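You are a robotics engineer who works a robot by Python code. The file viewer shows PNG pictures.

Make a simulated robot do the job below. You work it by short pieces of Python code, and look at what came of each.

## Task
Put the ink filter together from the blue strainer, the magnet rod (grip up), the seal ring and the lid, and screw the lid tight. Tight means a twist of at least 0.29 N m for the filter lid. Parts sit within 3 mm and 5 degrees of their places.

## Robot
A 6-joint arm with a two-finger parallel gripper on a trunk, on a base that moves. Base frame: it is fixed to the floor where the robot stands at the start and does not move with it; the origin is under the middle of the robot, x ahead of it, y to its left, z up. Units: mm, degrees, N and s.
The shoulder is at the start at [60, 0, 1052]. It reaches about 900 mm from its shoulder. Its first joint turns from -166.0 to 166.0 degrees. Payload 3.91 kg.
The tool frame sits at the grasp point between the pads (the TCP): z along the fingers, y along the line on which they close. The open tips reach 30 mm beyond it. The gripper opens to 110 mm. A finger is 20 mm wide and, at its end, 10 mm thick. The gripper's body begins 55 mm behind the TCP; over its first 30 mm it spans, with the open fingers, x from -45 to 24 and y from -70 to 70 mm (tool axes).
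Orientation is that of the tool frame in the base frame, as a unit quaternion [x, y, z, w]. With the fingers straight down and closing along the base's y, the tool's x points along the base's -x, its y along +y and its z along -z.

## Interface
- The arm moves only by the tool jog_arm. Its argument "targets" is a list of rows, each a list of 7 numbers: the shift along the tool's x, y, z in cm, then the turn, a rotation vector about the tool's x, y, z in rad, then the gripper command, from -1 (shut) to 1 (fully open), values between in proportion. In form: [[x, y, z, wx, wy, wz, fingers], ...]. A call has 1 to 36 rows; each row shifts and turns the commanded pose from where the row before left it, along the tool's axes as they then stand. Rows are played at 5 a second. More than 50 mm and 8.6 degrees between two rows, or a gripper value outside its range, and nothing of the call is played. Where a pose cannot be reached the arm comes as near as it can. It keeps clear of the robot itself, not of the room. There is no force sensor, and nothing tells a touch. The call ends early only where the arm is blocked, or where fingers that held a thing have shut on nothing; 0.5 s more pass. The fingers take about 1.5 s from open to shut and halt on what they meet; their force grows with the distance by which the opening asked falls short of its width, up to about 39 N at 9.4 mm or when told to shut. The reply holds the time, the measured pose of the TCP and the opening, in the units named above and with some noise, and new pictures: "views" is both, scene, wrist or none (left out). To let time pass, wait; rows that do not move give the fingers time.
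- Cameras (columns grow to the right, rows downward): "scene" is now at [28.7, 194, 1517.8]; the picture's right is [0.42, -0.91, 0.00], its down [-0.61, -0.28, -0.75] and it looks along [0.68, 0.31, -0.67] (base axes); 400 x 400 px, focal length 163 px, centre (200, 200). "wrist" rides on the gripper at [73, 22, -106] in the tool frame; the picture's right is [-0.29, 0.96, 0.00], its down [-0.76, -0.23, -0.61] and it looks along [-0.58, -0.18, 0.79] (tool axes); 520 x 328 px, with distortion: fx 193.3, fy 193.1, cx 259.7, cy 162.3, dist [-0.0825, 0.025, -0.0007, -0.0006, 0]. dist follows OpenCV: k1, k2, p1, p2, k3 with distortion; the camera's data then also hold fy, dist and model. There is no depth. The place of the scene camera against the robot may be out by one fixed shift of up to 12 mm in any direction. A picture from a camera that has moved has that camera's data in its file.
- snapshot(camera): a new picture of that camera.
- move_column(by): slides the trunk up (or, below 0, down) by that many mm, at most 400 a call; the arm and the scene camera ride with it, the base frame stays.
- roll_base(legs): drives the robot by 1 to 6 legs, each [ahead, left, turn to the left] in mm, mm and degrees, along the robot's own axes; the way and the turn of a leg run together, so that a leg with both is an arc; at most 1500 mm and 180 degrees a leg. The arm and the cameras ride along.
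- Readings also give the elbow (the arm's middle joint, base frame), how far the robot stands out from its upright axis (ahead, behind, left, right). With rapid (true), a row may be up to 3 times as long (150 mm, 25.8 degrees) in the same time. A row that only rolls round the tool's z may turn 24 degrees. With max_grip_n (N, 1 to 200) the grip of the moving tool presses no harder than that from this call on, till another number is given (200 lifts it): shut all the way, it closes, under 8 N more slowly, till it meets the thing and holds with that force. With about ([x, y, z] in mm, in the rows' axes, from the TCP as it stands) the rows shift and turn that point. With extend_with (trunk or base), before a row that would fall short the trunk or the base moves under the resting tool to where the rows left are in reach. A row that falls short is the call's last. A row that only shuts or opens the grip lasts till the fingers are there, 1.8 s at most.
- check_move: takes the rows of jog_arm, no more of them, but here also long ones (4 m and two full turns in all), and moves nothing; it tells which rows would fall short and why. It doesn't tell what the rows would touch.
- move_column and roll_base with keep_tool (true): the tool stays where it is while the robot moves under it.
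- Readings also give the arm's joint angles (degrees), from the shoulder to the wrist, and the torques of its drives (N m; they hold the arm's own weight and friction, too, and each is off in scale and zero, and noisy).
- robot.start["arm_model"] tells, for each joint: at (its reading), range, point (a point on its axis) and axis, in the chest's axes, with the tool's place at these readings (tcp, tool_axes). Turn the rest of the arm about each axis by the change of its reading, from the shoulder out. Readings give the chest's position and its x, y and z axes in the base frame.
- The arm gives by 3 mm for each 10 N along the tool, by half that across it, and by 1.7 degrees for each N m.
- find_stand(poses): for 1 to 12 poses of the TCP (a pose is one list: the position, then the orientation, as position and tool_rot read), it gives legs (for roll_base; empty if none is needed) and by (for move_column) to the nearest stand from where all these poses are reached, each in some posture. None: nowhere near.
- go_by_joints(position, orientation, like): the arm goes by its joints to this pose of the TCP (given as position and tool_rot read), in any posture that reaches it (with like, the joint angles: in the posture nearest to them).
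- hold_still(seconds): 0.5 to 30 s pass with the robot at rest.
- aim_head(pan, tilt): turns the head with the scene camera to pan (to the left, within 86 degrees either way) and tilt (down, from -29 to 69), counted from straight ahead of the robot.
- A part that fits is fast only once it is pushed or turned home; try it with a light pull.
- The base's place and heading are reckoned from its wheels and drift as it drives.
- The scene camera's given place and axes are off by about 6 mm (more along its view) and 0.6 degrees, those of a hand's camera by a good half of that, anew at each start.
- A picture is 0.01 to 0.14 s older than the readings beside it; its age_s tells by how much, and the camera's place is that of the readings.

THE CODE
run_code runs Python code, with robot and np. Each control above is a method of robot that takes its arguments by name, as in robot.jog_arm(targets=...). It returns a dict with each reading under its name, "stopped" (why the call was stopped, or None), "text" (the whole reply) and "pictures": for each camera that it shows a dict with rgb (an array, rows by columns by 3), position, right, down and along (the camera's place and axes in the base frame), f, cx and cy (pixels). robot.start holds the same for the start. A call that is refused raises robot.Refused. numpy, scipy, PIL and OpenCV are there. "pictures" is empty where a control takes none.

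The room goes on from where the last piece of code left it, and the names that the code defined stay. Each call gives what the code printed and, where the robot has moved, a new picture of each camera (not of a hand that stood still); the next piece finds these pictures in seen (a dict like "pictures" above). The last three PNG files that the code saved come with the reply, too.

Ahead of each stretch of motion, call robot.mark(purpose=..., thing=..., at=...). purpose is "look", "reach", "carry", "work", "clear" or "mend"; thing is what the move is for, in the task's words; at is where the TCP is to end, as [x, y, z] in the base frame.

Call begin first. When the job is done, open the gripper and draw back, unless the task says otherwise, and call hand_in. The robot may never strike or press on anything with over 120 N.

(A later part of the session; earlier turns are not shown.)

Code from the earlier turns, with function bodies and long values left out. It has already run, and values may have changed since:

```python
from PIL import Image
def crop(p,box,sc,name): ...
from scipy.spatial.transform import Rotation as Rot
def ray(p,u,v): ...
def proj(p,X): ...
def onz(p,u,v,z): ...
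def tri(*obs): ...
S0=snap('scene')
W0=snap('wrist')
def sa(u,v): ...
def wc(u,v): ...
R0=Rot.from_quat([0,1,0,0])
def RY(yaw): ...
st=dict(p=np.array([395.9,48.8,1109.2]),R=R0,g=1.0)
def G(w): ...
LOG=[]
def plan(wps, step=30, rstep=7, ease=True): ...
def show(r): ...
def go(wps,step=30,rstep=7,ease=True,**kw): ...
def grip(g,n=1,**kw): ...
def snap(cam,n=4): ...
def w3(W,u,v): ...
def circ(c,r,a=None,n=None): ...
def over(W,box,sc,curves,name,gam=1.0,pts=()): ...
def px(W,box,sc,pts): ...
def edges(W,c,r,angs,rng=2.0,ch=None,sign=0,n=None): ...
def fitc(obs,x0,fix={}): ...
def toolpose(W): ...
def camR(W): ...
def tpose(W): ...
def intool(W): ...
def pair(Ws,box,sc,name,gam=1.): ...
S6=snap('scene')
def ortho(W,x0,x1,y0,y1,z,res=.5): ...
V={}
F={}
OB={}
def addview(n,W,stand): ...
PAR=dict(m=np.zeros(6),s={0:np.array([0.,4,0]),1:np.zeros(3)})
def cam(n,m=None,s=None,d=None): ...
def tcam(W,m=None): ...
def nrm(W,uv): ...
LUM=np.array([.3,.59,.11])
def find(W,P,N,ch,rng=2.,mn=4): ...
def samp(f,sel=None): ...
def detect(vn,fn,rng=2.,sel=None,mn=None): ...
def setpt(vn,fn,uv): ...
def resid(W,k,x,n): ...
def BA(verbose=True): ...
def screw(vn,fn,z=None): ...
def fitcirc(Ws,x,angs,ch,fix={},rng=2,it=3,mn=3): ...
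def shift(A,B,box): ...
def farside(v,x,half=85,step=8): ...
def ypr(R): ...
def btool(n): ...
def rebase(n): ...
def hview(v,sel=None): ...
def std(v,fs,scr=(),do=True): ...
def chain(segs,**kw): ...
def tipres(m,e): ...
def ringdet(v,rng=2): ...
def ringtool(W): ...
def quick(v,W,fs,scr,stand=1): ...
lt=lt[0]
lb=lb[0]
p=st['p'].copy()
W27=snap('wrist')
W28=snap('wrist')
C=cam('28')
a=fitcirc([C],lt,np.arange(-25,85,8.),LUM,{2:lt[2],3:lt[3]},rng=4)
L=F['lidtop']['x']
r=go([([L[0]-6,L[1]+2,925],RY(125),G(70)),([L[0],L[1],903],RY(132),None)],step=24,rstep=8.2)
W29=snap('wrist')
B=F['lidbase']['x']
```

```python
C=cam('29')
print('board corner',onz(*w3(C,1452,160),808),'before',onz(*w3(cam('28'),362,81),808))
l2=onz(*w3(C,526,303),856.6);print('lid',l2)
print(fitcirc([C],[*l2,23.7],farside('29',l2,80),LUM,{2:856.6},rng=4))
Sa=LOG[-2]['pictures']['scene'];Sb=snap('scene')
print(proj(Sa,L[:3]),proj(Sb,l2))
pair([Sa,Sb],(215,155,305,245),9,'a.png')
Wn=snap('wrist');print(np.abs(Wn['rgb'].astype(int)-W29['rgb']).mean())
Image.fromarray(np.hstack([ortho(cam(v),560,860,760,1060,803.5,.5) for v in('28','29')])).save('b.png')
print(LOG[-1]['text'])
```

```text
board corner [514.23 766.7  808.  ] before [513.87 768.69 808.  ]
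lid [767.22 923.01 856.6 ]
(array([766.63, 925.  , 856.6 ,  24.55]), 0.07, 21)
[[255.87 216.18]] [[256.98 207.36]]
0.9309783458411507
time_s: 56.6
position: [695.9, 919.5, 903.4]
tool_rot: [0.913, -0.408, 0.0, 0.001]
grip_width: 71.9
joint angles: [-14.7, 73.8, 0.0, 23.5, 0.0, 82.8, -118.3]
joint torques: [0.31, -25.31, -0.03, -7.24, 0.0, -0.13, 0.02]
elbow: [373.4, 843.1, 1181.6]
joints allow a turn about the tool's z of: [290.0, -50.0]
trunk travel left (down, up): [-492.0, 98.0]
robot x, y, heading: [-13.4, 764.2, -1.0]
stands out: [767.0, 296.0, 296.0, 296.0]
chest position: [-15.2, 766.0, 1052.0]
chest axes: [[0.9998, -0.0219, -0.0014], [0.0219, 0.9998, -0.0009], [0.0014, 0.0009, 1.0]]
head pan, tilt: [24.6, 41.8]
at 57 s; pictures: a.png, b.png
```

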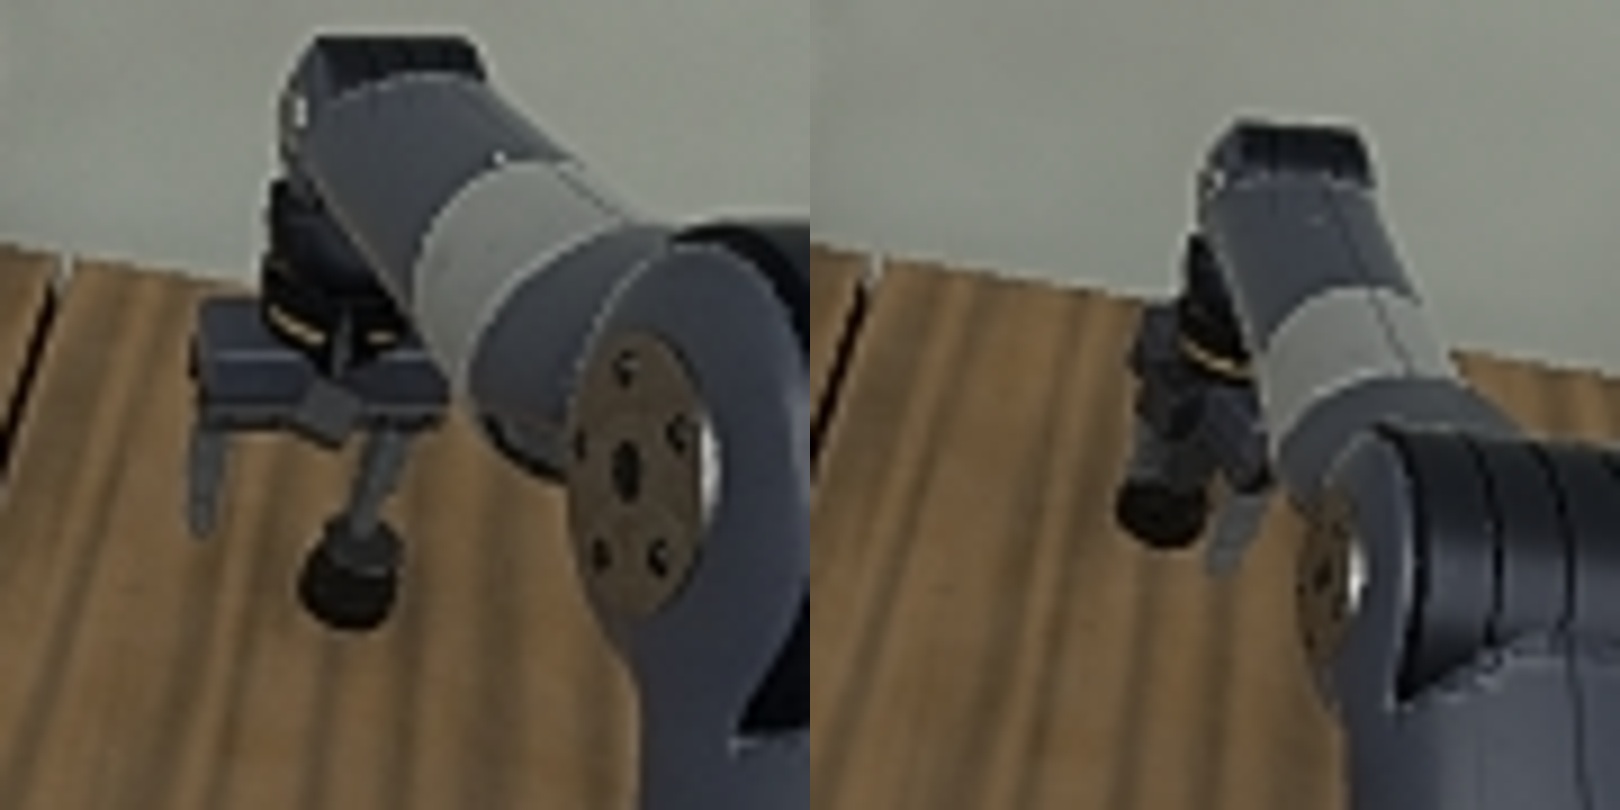

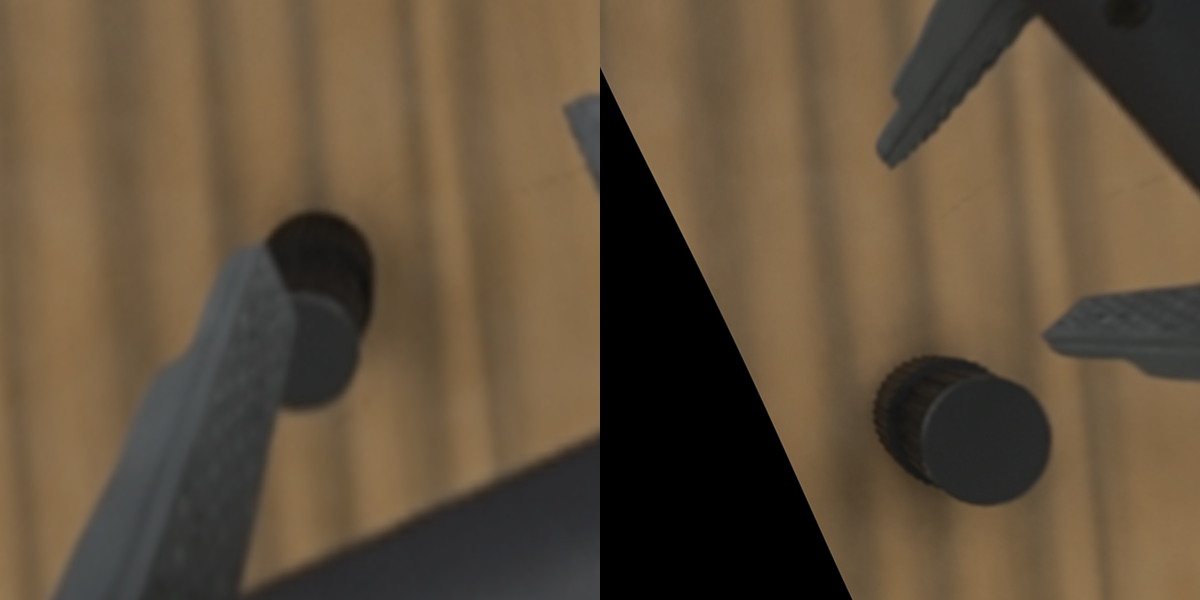

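```python
crop(Sb,(130,230,400,400),5,'a.png');crop(S0,(200,250,320,345),10,'b.png');crop(W0,(150,0,350,120),7,'c.png')
for yaw in (12,132):
    print(robot.find_stand(poses=[[769.5,927.5,861]+[float(a) for a in RY(yaw).as_quat()]])['text'])
```

```text
legs: None
by: None
legs: None
by: None
at 57 s; pictures: scene, wrist, a.png, b.png, c.png
```

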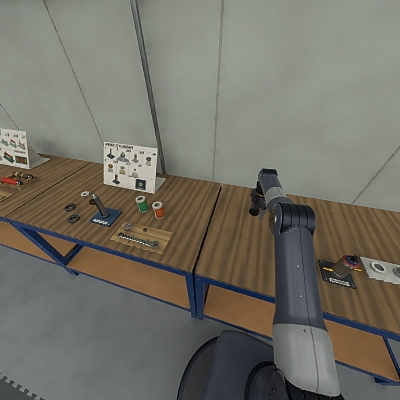

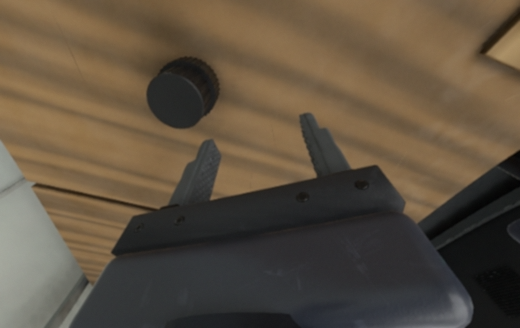

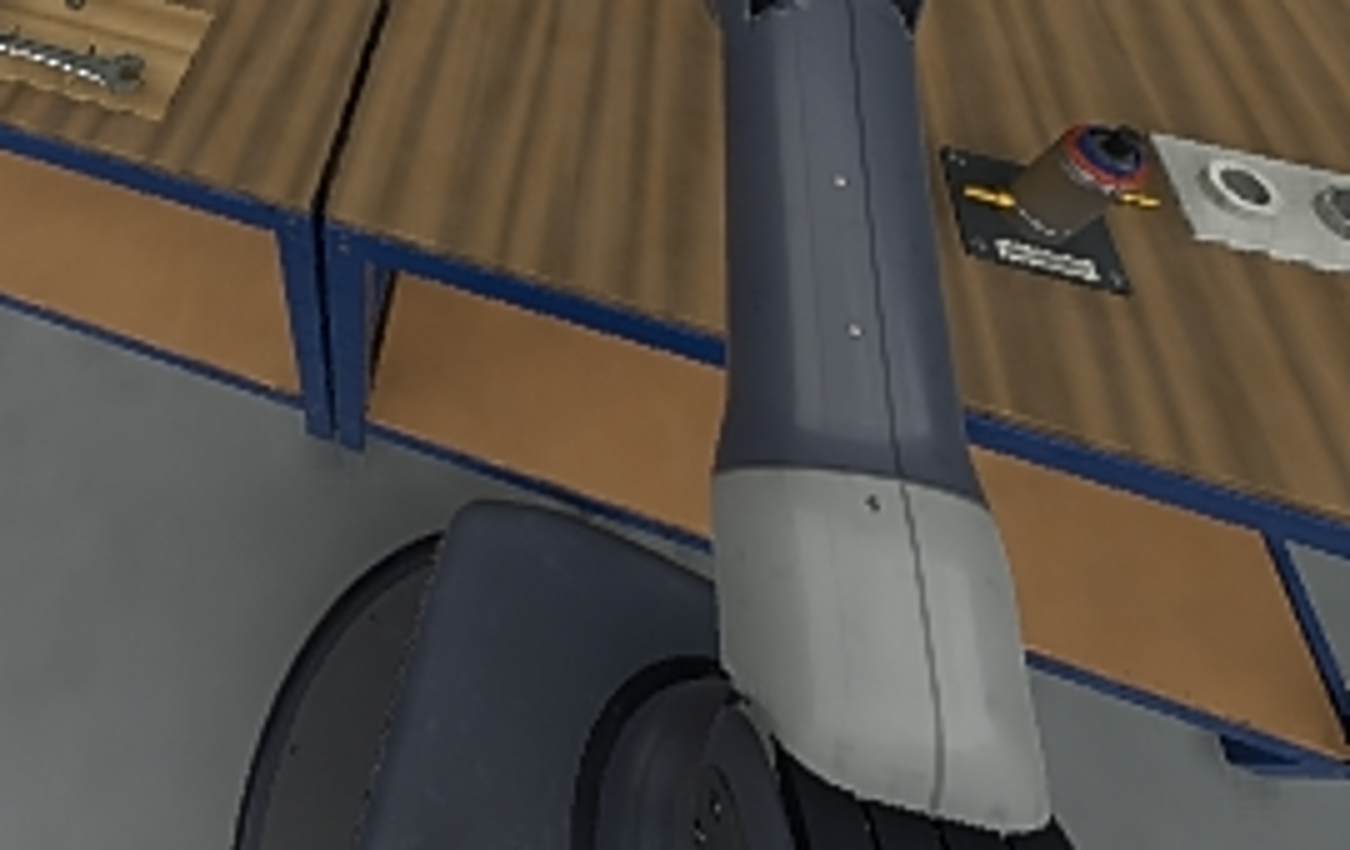

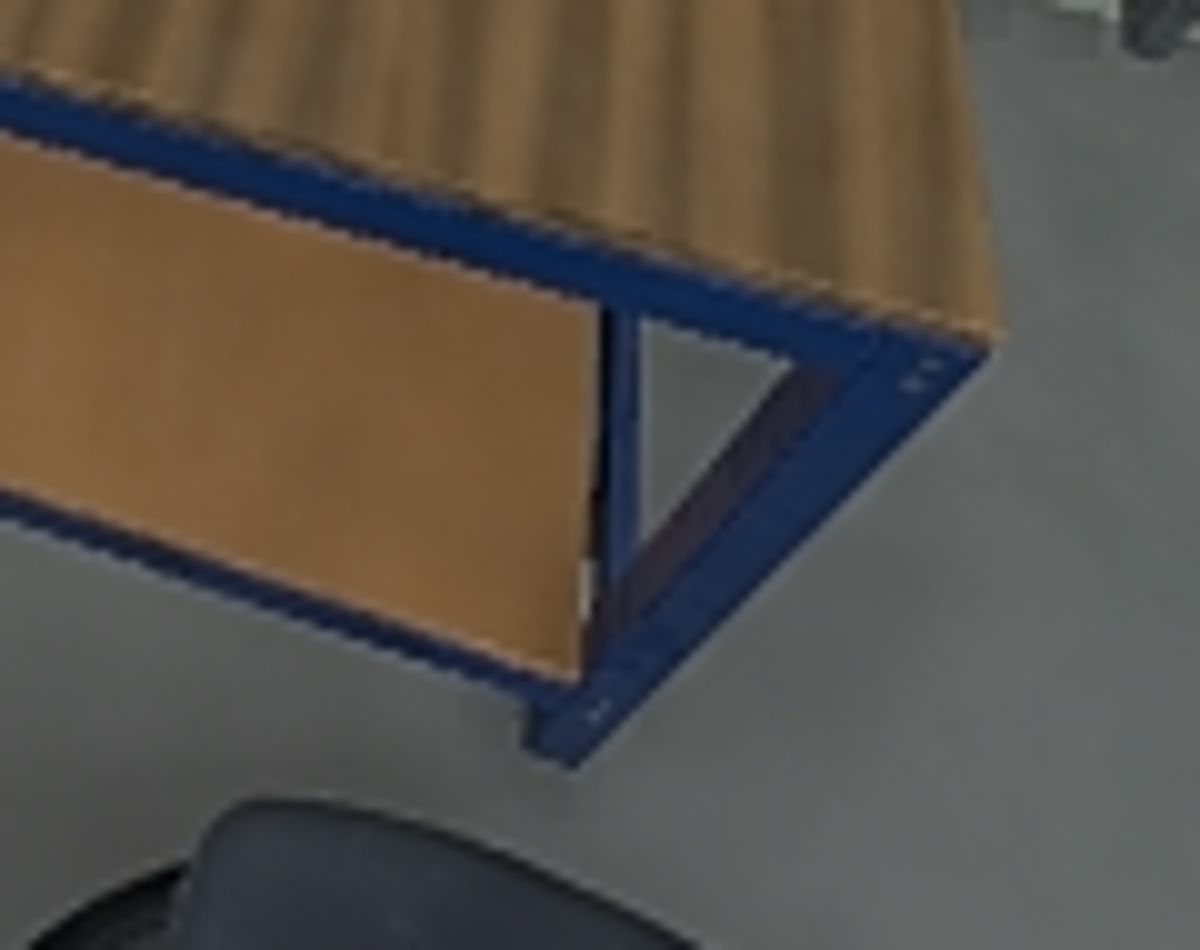

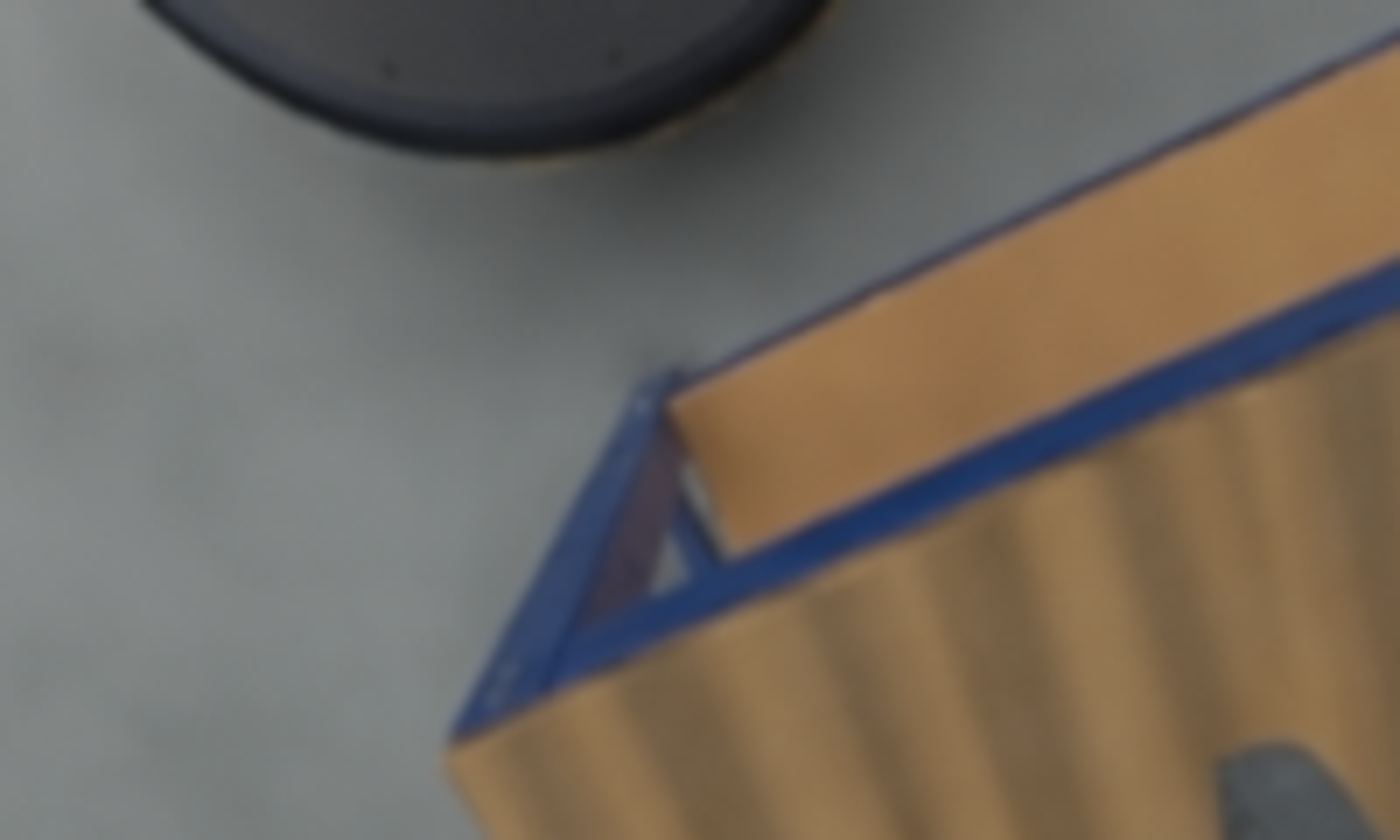

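```python
def RT(yaw,t): return Rot.from_euler('ZYX',[yaw,t,0],degrees=True)*R0
F['lid2']=dict(k='c',x=np.array([766.6,924,856.6,24.]),ch=LUM,mn=8);F['lid2b']=dict(k='c',x=np.array([766.6,924,803.4,29.]),ch=LUM,mn=5)
rebase('29')
def gp(c,R): return np.array([c[0],c[1],c[2]-12.6])-R.apply([0,0,17.4])
Rg=RT(168,17);pg=gp(F['lid2']['x'],Rg);print(pg)
ck=robot.check_move(targets=plan([(pg+[0,0,44],Rg,G(70)),(pg,None,None)],step=20,rstep=8)[0])['text'];print(ck)
if ck.startswith('every row'):
    robot.mark(purpose='reach',thing='lid',at=[float(a) for a in pg])
    r=go([(pg+[0,0,44],Rg,G(70))],step=16,rstep=7)
    W30=snap('wrist');addview('30',W30,2);print(btool('30')[0],ypr(btool('30')[1]))
    L=F['lid2']['x'];B=F['lid2b']['x']
    over(cam('30'),(190,30,330,170),8,[circ(L[:3],L[3]),circ(B[:3],B[3]),circ([*B[:2],B[2]+22],B[3])],'a.png',.6)
```

```text
[761.62 925.06 860.64]
every row is in reach
t 58.7 pos [767.3, 928.7, 902.8] cmd [761.6 925.1 904.6] yaw/p/r [167.52  16.97  -0.35] w 71.9 stop None
   q [-16.1, 79.2, 0.0, 14.2, -7.9, 71.5, -151.2] tq [0.51, -26.37, 0.01, -7.71, -0.17, -0.41, 0.03] chest z 1053.0
[761.11 927.05 904.25] [167.72  17.08  -0.2 ]
at 59 s; pictures: scene, wrist, a.png
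```

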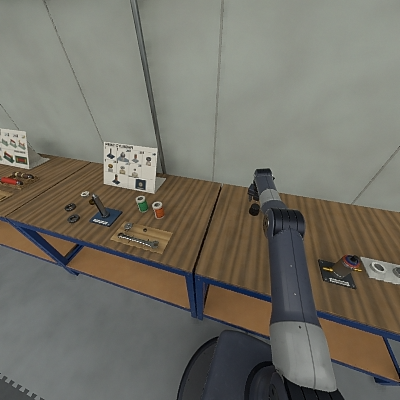

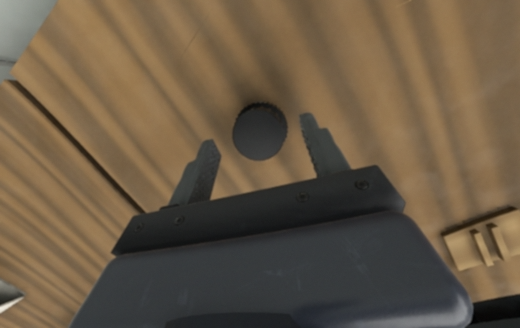

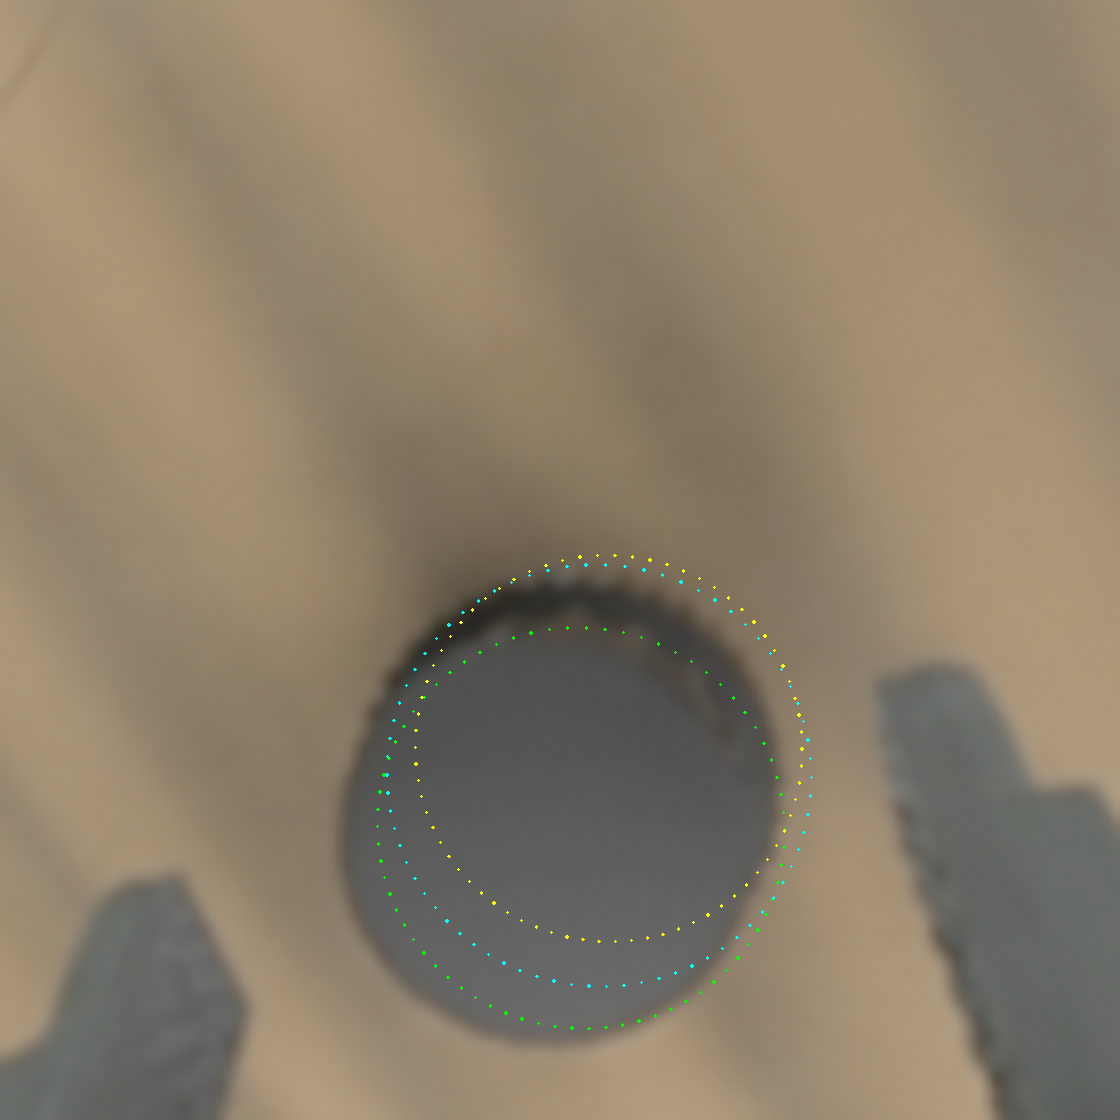

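```python
C29,C30=cam('29'),cam('30')
a=fitcirc([C30],[764,927,856.6,24.3],np.arange(50,215,6.),[1,0,-1],{2:856.6},rng=4);print(a)
b=fitcirc([C29],[766.6,925,856.6,24.3],farside('29',l2,90,6),[1,0,-1],{2:856.6},rng=3);print(b)
print(fitcirc([C30],a[0],np.arange(50,215,6.),LUM,{2:856.6}),fitcirc([C29],b[0],farside('29',l2,90,6),LUM,{2:856.6}))
print(tri((C29,*proj(C29,b[0][:3])[0]),(C30,*proj(C30,a[0][:3])[0])),C29['position'],C30['position'])
Image.fromarray(np.hstack([ortho(cam(v),420,900,640,1040,803.5,.8) for v in('28','29','30')])).save('b.png')
over(C30,(430,195,520,285),10,[samp(F['board'])[0]],'a.png')
over(C29,(135,45,235,140),11,[circ(b[0][:3],b[0][3]),circ([*b[0][:2],803.4],30),circ([*b[0][:2],825.4],30)],'c.png',.6)
```

```text
(array([766.9 , 928.5 , 856.6 ,  24.47]), 0.16, 28)
(array([766.67, 924.96, 856.6 ,  24.41]), 0.17, 31)
(array([766.96, 928.49, 856.6 ,  24.8 ]), 0.1, 28) (array([766.68, 925.03, 856.6 ,  24.5 ]), 0.09, 31)
(array([767. , 928.3, 852.5]), [1.3, 1.3]) [ 726.17  841.19 1016.51] [ 796.63  892.14 1034.66]
at 59 s; pictures: b.png, a.png, c.png
```

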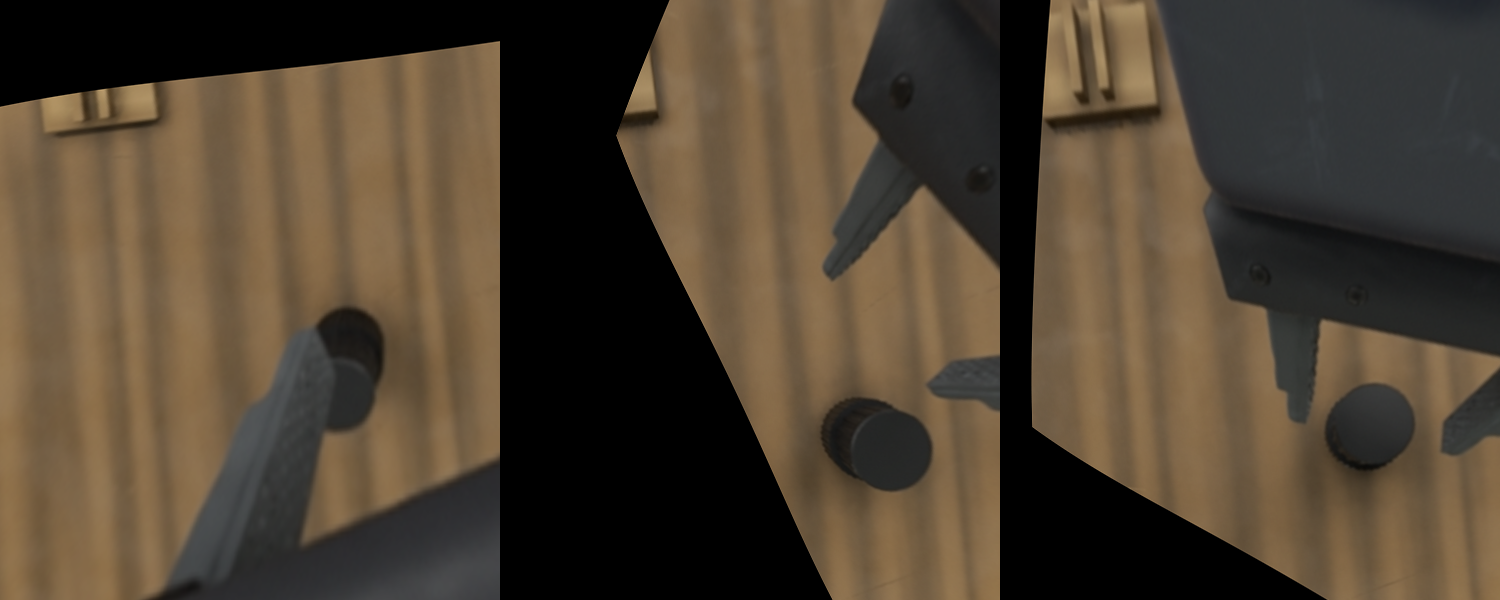

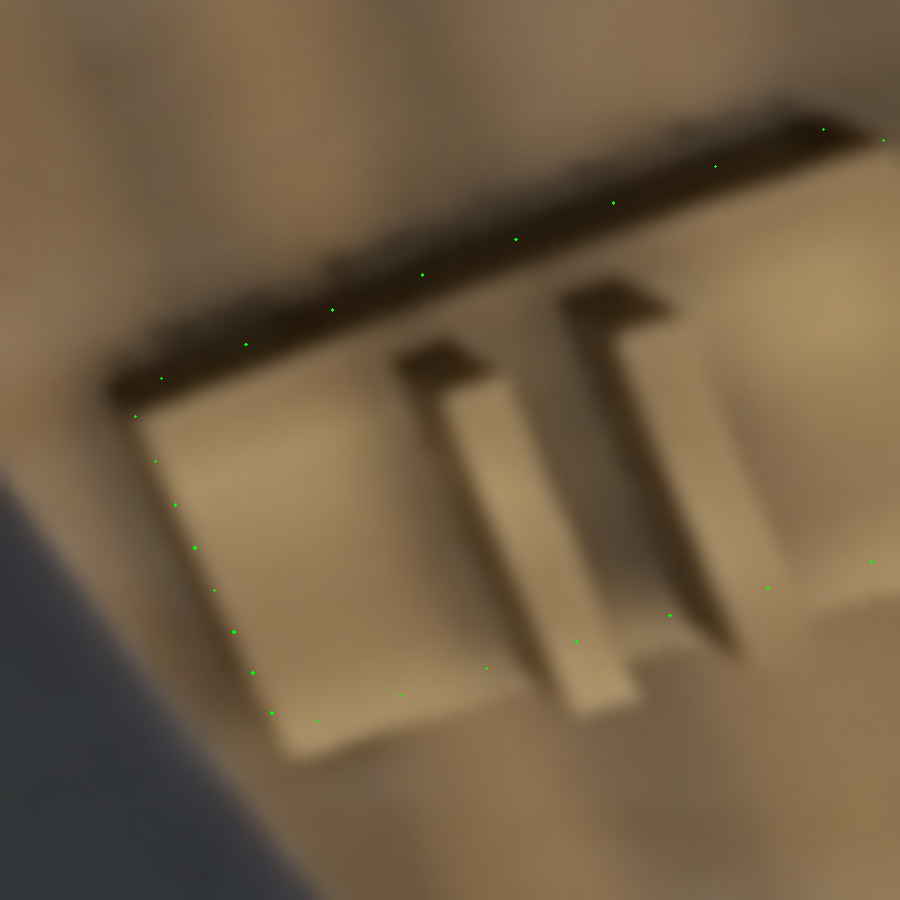

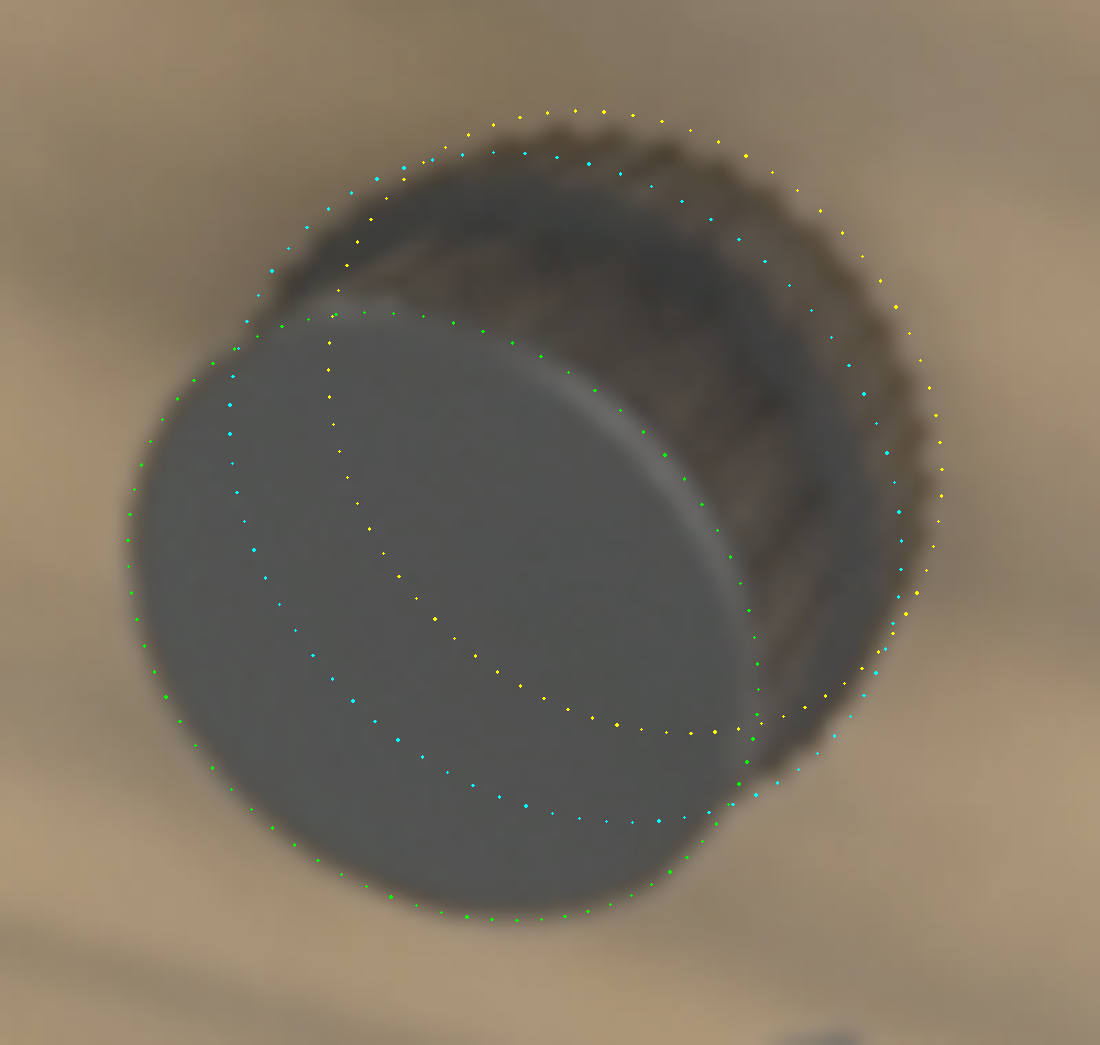

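```python
import copy
saved=(copy.deepcopy(PAR),{f:F[f]['x'].copy() for f in F},{v:V[v]['d'].copy() for v in V})
def put(v,f,uv): OB[v,f]=(uv,nrm(V[v]['W'],uv))
an=np.arange(50,215,6.);put('30','lid2',find(C30,circ(a[0][:3],a[0][3],an),circ([0,0,0],1,an),[1,0,-1]))
an=farside('29',l2,90,6);put('29','lid2',find(C29,circ(b[0][:3],b[0][3],an),circ([0,0,0],1,an),[1,0,-1]))
for k in [k for k in OB if k[1]=='lidtop']:
    v=k[0];an=np.arange(-25,80,7.) if v=='28' else farside(v,lt,85,12);x=F['lidtop']['x']
    put(v,'lidtop',find(cam(v),circ(x[:3],x[3],an),circ([0,0,0],1,an),[1,0,-1]))
for rng in (4.5,2):
    detect('30','board',rng);detect('29','board',rng);detect('28','board',2)
    BA(False)
print(PAR,{k:F[k]['x'] for k in('lidtop','lid2','lidbase','board','hin')})
for v in('27','28','29','30'): print(v,V[v]['d'],btool(v)[0],{f:round(float(np.median(abs(resid(cam(v),F[f]['k'],F[f]['x'],n)))),2) for (vv,f),(uv,n) in OB.items() if vv==v})
p,R=btool('30');print(R.inv().apply(F['lid2']['x'][:3]-p))
```

```text
{'m': array([ 5.43,  3.55, -8.6 ,  0.16, -0.12, -0.15]), 's': {1: array([0., 0., 0.]), 0: array([ 2.06,  1.4 , -0.18]), 2: array([-1.14, -4.04,  0.27])}} {'lidtop': array([694.12, 917.26, 856.63,  23.46]), 'lid2': array([768.49, 928.19, 852.35,  25.02]), 'lidbase': array([694.28, 917.42, 803.46,  28.71]), 'board': array([480.56, 718.56, 808.67,   7.42,  39.53,  44.59]), 'hin': array([534.83, 534.18, 910.84,  19.06])}
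27 [ 0.52  1.16 -0.01 -0.01 -0.02 -0.  ] [ 591.13  482.37 1004.62] {'tray': 0.09, 'redin': 0.07, 'rodcup': 0.09, 'label': 0.05, 'bcup': 0.09, 's1': 0.16, 's2': 0.2, 's3': 0.08, 'lidtop': 0.15, 'lidbase': 0.06, 'board': 0.07}
28 [-0.61 -0.23  0.22 -0.01  0.03 -0.03] [ 567.12  964.29 1004.73] {'board': 0.11, 'lidtop': 0.17, 'lidbase': 0.06}
29 [-0.18  1.01 -0.21  0.04 -0.01 -0.01] [693.7  917.55 903.68] {'lid2': 0.11, 'board': 0.03}
30 [ 0.79 -0.78 -0.91 -0.01 -0.09  0.03] [762.99 926.2  903.28] {'lid2': 0.06, 'board': 0.11}
[-10.3   -2.91  50.13]
at 59 s; pictures: none, as the robot has not moved
```

```python
rebase('30');pg=gp([768.4,928.0,857.2],Rg)
r=go([(pg+[0,0,25],Rg,G(68)),(pg,None,G(62))],step=11)
W31=snap('wrist');addview('31',W31,2)
def liddet(v,an=np.arange(50,215,6.)):
    x=F['lid2']['x'];a=fitcirc([cam(v)],x,an,[1,0,-1],{2:x[2]},rng=3)[0];put(v,'lid2',find(cam(v),circ(a[:3],a[3],an),circ([0,0,0],1,an),[1,0,-1]))
liddet('31',np.arange(100,225,6.))
for rng in (3.5,2): detect('31','board',rng);BA(False)
p,R=btool('31');L=F['lid2']['x'];print(p,ypr(R),L,V['31']['d'],'lid mid in tool',R.inv().apply([L[0],L[1],844]-p))
over(cam('31'),(195,85,325,205),9,[circ(L[:3],L[3]),circ([*L[:2],803.5],29.5),circ([*L[:2],826],29.5)],'a.png',.6)
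```

```text
t 60.3 pos [765.5, 930.5, 862.6] cmd [763.4 929.1 861.2] yaw/p/r [167.58  16.9    0.01] w 62.8 stop None
   q [-16.4, 82.7, 0.0, 14.0, -8.2, 68.4, -150.5] tq [0.08, -25.52, -0.06, -8.13, -0.13, -0.25, 0.0] chest z 1053.0
[763.16 928.22 861.27] [167.89  16.91   0.02] [768.36 927.65 852.87  24.98] [ 0.61 -0.24 -0.51  0.01 -0.06  0.06] lid mid in tool [-0.04 -0.55 18.03]
at 60 s; pictures: scene, wrist, a.png
```

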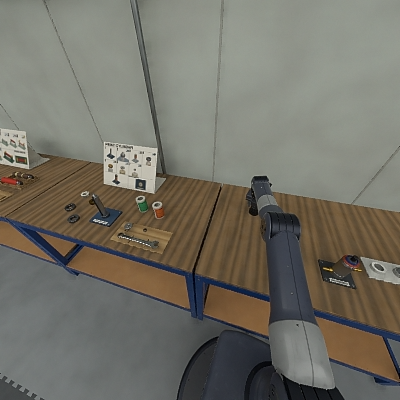

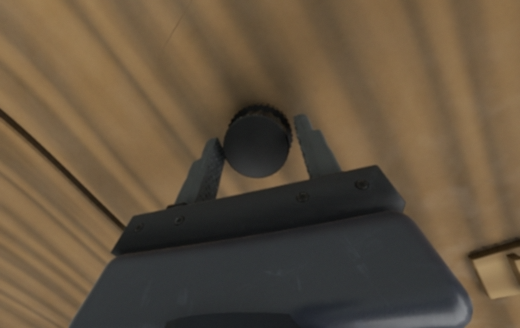

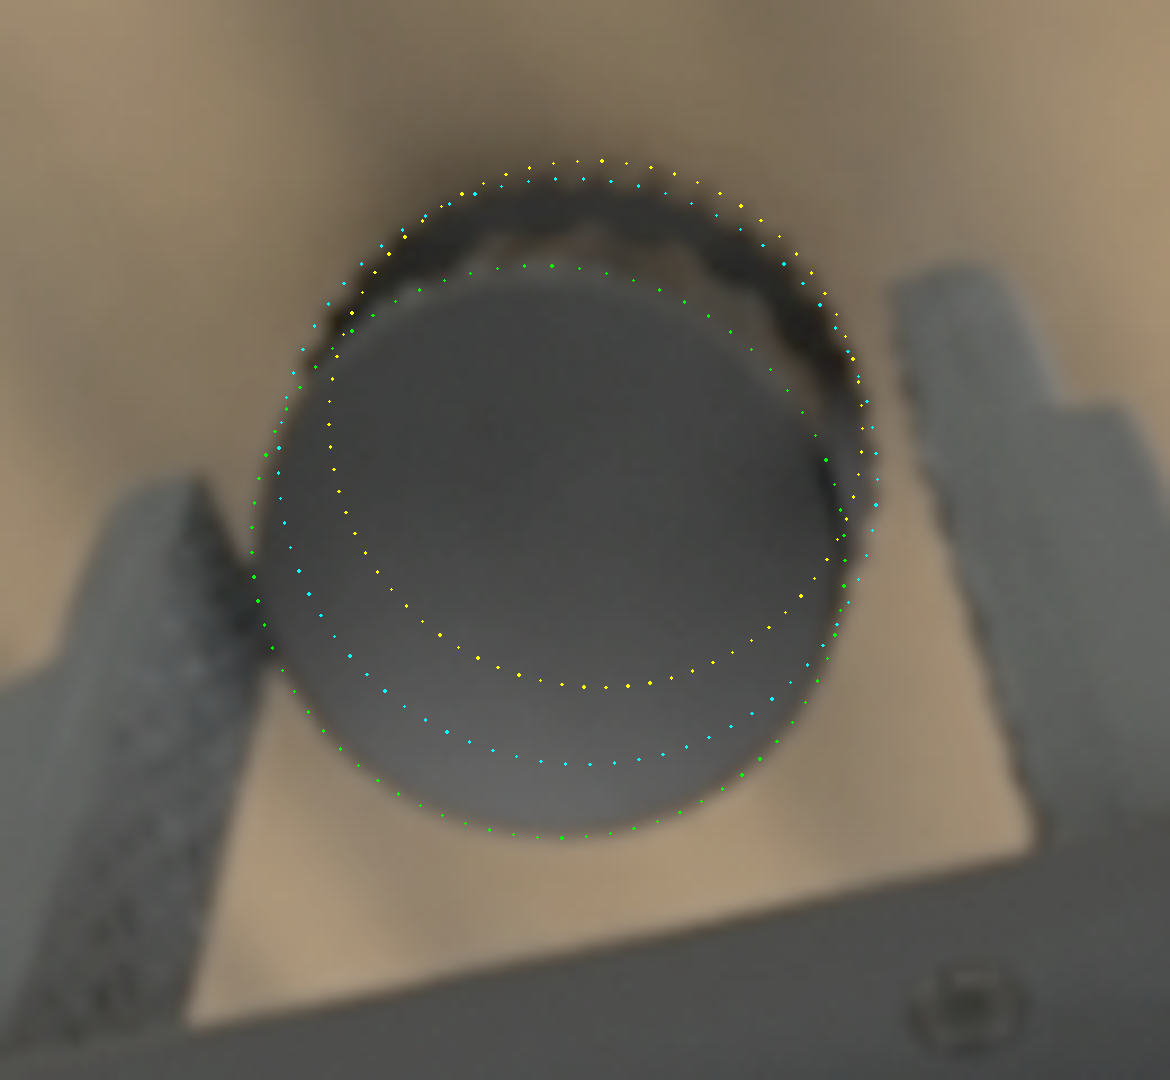

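```python
r=grip(-1,max_grip_n=35)
W32=snap('wrist');p32,R32=quick('32',W32,['board'],[],2)
def lidcam(W,Rl):
    # camera in a frame at the TCP whose z is the lid's axis (up)
    T=tcam(W);U=dict(T)
    for k in('position','right','down','along'): U[k]=Rl.apply(T[k])
    return U
Rl=R32
def lidfit(W,an=np.arange(100,225,5.),ch=[1,0,-1]):
    return fitcirc([lidcam(W,Rl)],[5,-1,L[2]-p32[2],24.98],an,ch,{2:L[2]-p32[2],3:24.98},rng=3)
print(lidfit(W31),lidfit(W32))
lc=Rl.inv().apply(lidfit(W32)[0][:3]);lax=Rl.inv().apply([0,0,1]);lbot=lc-lax*(L[2]-803.5);print(lc,lax,lbot)
def lidpose(c,yaw):
    R=Rot.from_euler('z',yaw-ypr(Rl)[0],degrees=True)*Rl;return np.array(c,float)-R.apply(lbot),R,None
h=F['hin']['x']
wps=[(st['p']+[-3,-1,25],None,None),lidpose([715,850,900],163),lidpose([620,680,962],152),lidpose([555,570,972],145),lidpose([h[0],h[1],958],143)]
ck=robot.check_move(targets=plan(wps,step=26)[0])['text'];print(ck)
if ck.startswith('every row') and 44<r['grip_width']<54:
    robot.mark(purpose='carry',thing='lid',at=[float(a) for a in lidpose([h[0],h[1],900],143)[0]])
    r=go(wps,step=26)
    W33=snap('wrist');addview('33',W33,2);print(btool('33')[0],ypr(btool('33')[1]))
    over(cam('33'),(0,0,520,328),3,[samp(F[k])[0] for k in('tray','label','board','redin','rodcup')]+[np.array([F[k]['x'] for k in('s1','s2','s3','s4')])],'a.png')
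    pair([W32,W33],(205,70,315,190),7,'b.png',.6)
```

```text
t 61.3 pos [765.5, 930.5, 862.3] cmd [763.4 929.1 861.2] yaw/p/r [167.59  16.91   0.13] w 48.8 stop None
   q [-16.4, 82.6, 0.0, 14.3, -8.3, 68.1, -150.4] tq [-0.4, -25.72, -0.04, -7.83, -0.2, -0.33, 0.0] chest z 1053.0
32 tool [763.52 928.44 861.49] [167.91  17.1   -0.01] cmd [763.42 929.06 861.24] [168.  17.   0.]
{'board': 0.11}
(array([ 5.11, -0.57, -8.62, 24.98]), 0.14, 25) (array([ 4.82, -1.18, -8.62, 24.98]), 0.19, 25)
[2.21 0.15 9.7 ] [ 0.29 -0.   -0.96] [-12.31   0.16  56.88]
every row is in reach
t 66.7 pos [533.1, 539.6, 1014.5] cmd [ 530.9  537.3 1016. ] yaw/p/r [142.9   16.91   0.15] w 48.8 stop None
   q [21.7, 34.5, 0.0, 78.3, -5.4, 50.9, -163.1] tq [0.04, -16.6, -0.01, -7.06, -0.15, -0.45, 0.0] chest z 1051.0
[ 532.41  536.35 1016.16] [143.18  17.04   0.1 ]
at 67 s; pictures: scene, wrist, a.png, b.png
```

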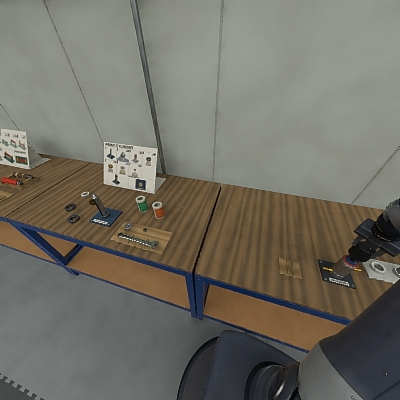

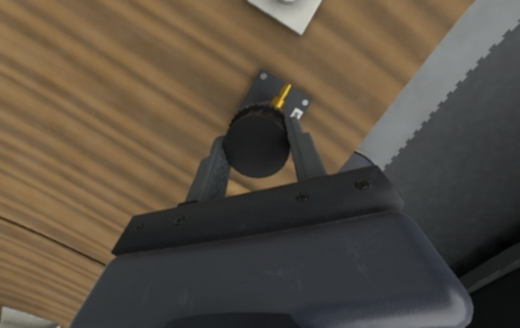

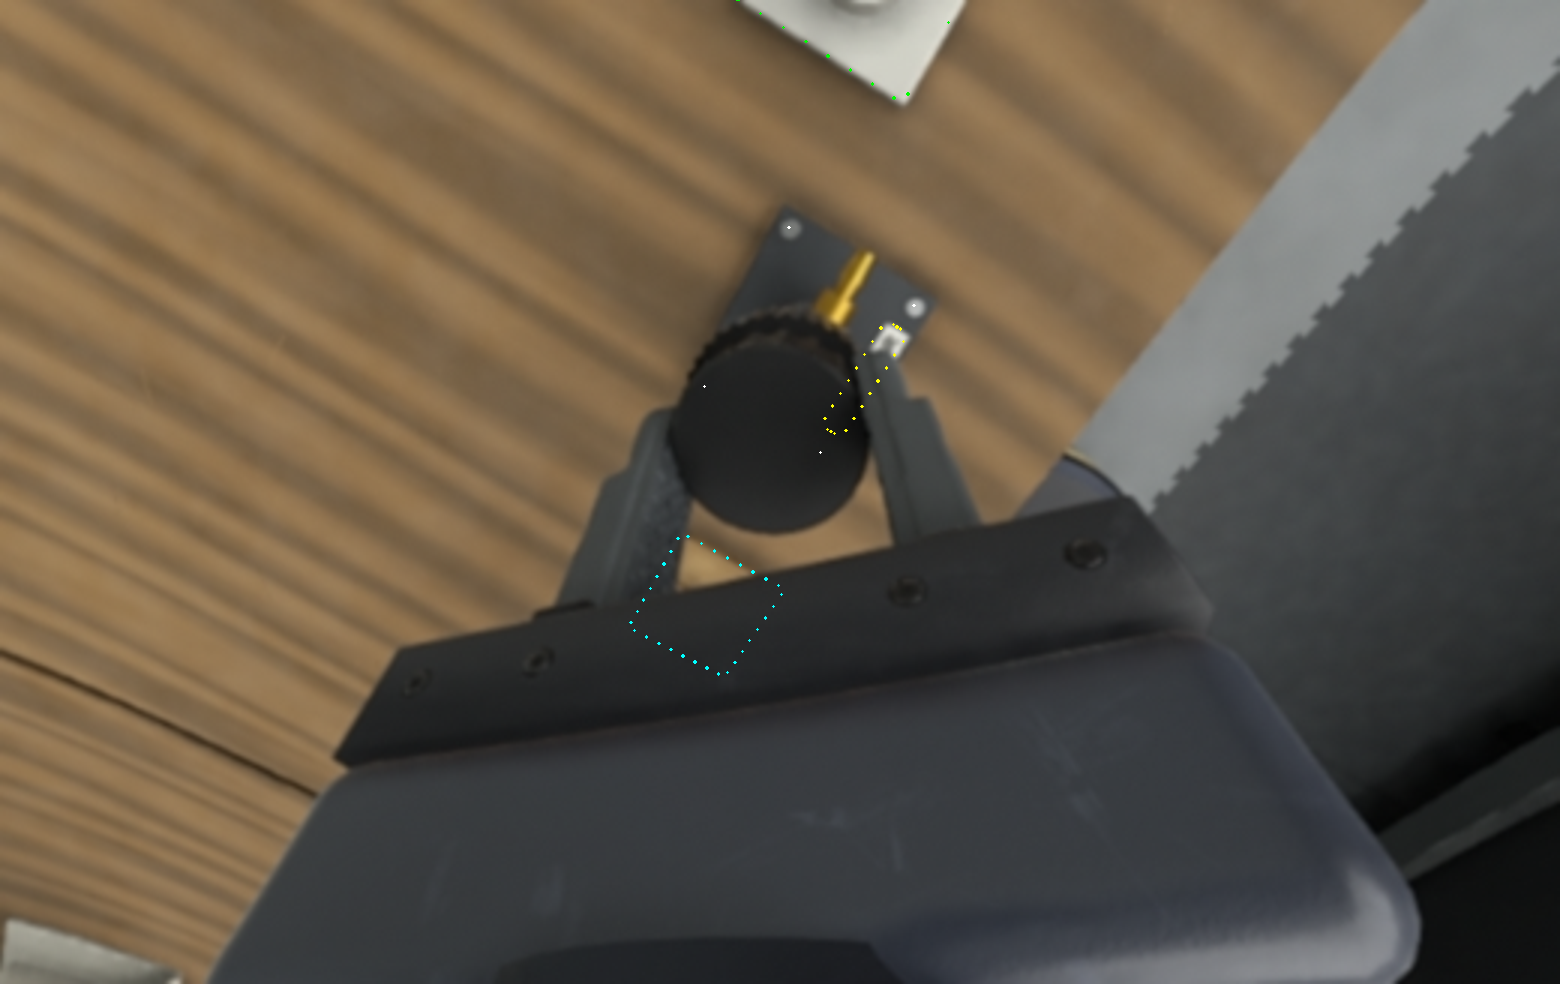

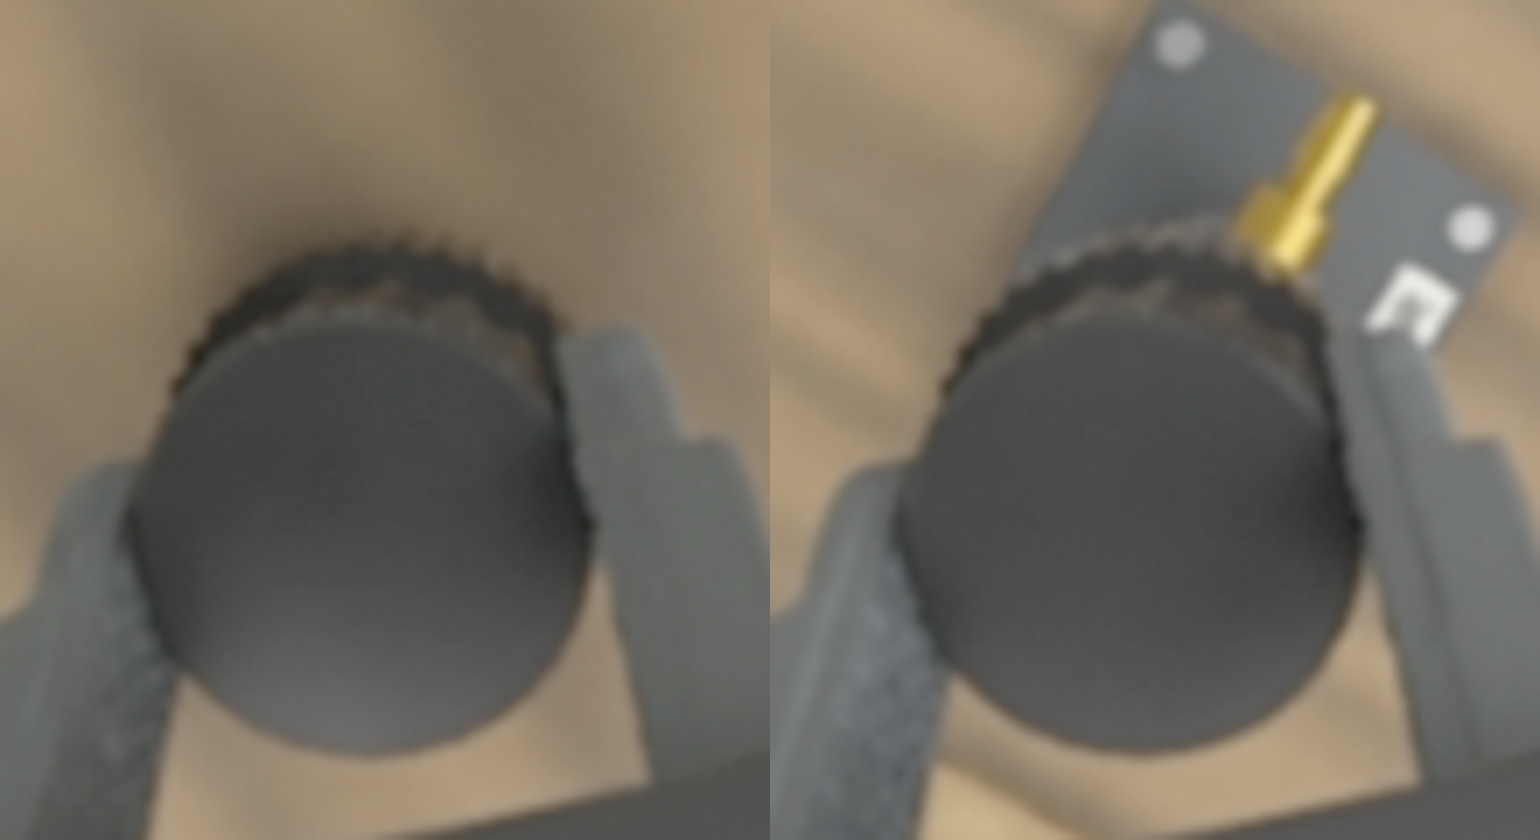

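```python
S33=snap('scene');crop(S33,(305,225,395,300),12,'b.png')
p,R=std('33',['tray'],['s1','s2']);h=F['hin']['x']
def lidnow(p,R): 
    ax=R.apply(lax);print('lid bottom',p+R.apply(lbot),'off',(p+R.apply(lbot)-h[:3])[:2],'tilt deg',np.degrees(ax[:2]))
lidnow(p,R);print(PAR,V['33']['d'],h,lidfit(W33))
print('ring on seat',fitcirc([cam('27')],[*h[:2],914,26],farside('27',h,80,6),[-1,1,0],{2:914.3}))
rebase('33')
r=go([lidpose([h[0],h[1],945],143),lidpose([h[0],h[1],919],143)],step=9)
W34=snap('wrist');addview('34',W34,2)
p,R=std('34',['tray'],['s1','s2']);h=F['hin']['x'];lidnow(p,R);print(V['34']['d'],lidfit(W34))
crop(W34,(195,50,335,190),8,'a.png')
```

```text
33 tool [ 533.67  536.16 1016.15] [143.31  17.06   0.09] cmd [ 530.93  537.29 1015.99] [143.    17.1   -0.01]
{'tray': 0.05, 's1': 0.14, 's2': 0.12}
lid bottom [537.46 533.02 958.16] off [ 2.64 -1.17] tilt deg [0.1  0.05]
{'m': array([ 5.25,  3.59, -8.62,  0.15, -0.06, -0.12]), 's': {1: array([0., 0., 0.]), 0: array([ 1.85,  1.46, -0.18]), 2: array([ 0.09, -4.55,  0.41])}} [ 0.31 -0.11  0.   -0.01 -0.02  0.01] [534.82 534.2  910.85  19.05] (array([ 4.81, -1.3 , -8.62, 24.98]), 0.12, 25)
ring on seat (array([535.8 , 535.47, 914.3 ,  26.02]), 0.16, 27)
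t 68.4 pos [530.2, 540.8, 978.0] cmd [530.9 537.3 977. ] yaw/p/r [142.59  16.95  -0.15] w 48.8 stop None
   q [21.7, 37.1, 0.0, 81.4, -5.8, 45.1, -162.0] tq [0.11, -16.94, 0.0, -7.12, -0.13, -0.38, -0.01] chest z 1051.0
34 tool [531.16 537.94 977.86] [142.99  17.14  -0.11] cmd [530.95 537.3  976.99] [143.    17.1   -0.01]
{'tray': 0.12, 's1': 0.11, 's2': 0.17}
lid bottom [535.12 534.9  919.88] off [0.3 0.7] tilt deg [-0.08 -0.05]
[ 0.3  -0.74  0.1  -0.04 -0.02 -0.  ] (array([ 4.83, -1.21, -8.62, 24.98]), 0.16, 25)
at 68 s; pictures: scene, wrist, b.png, a.png
```

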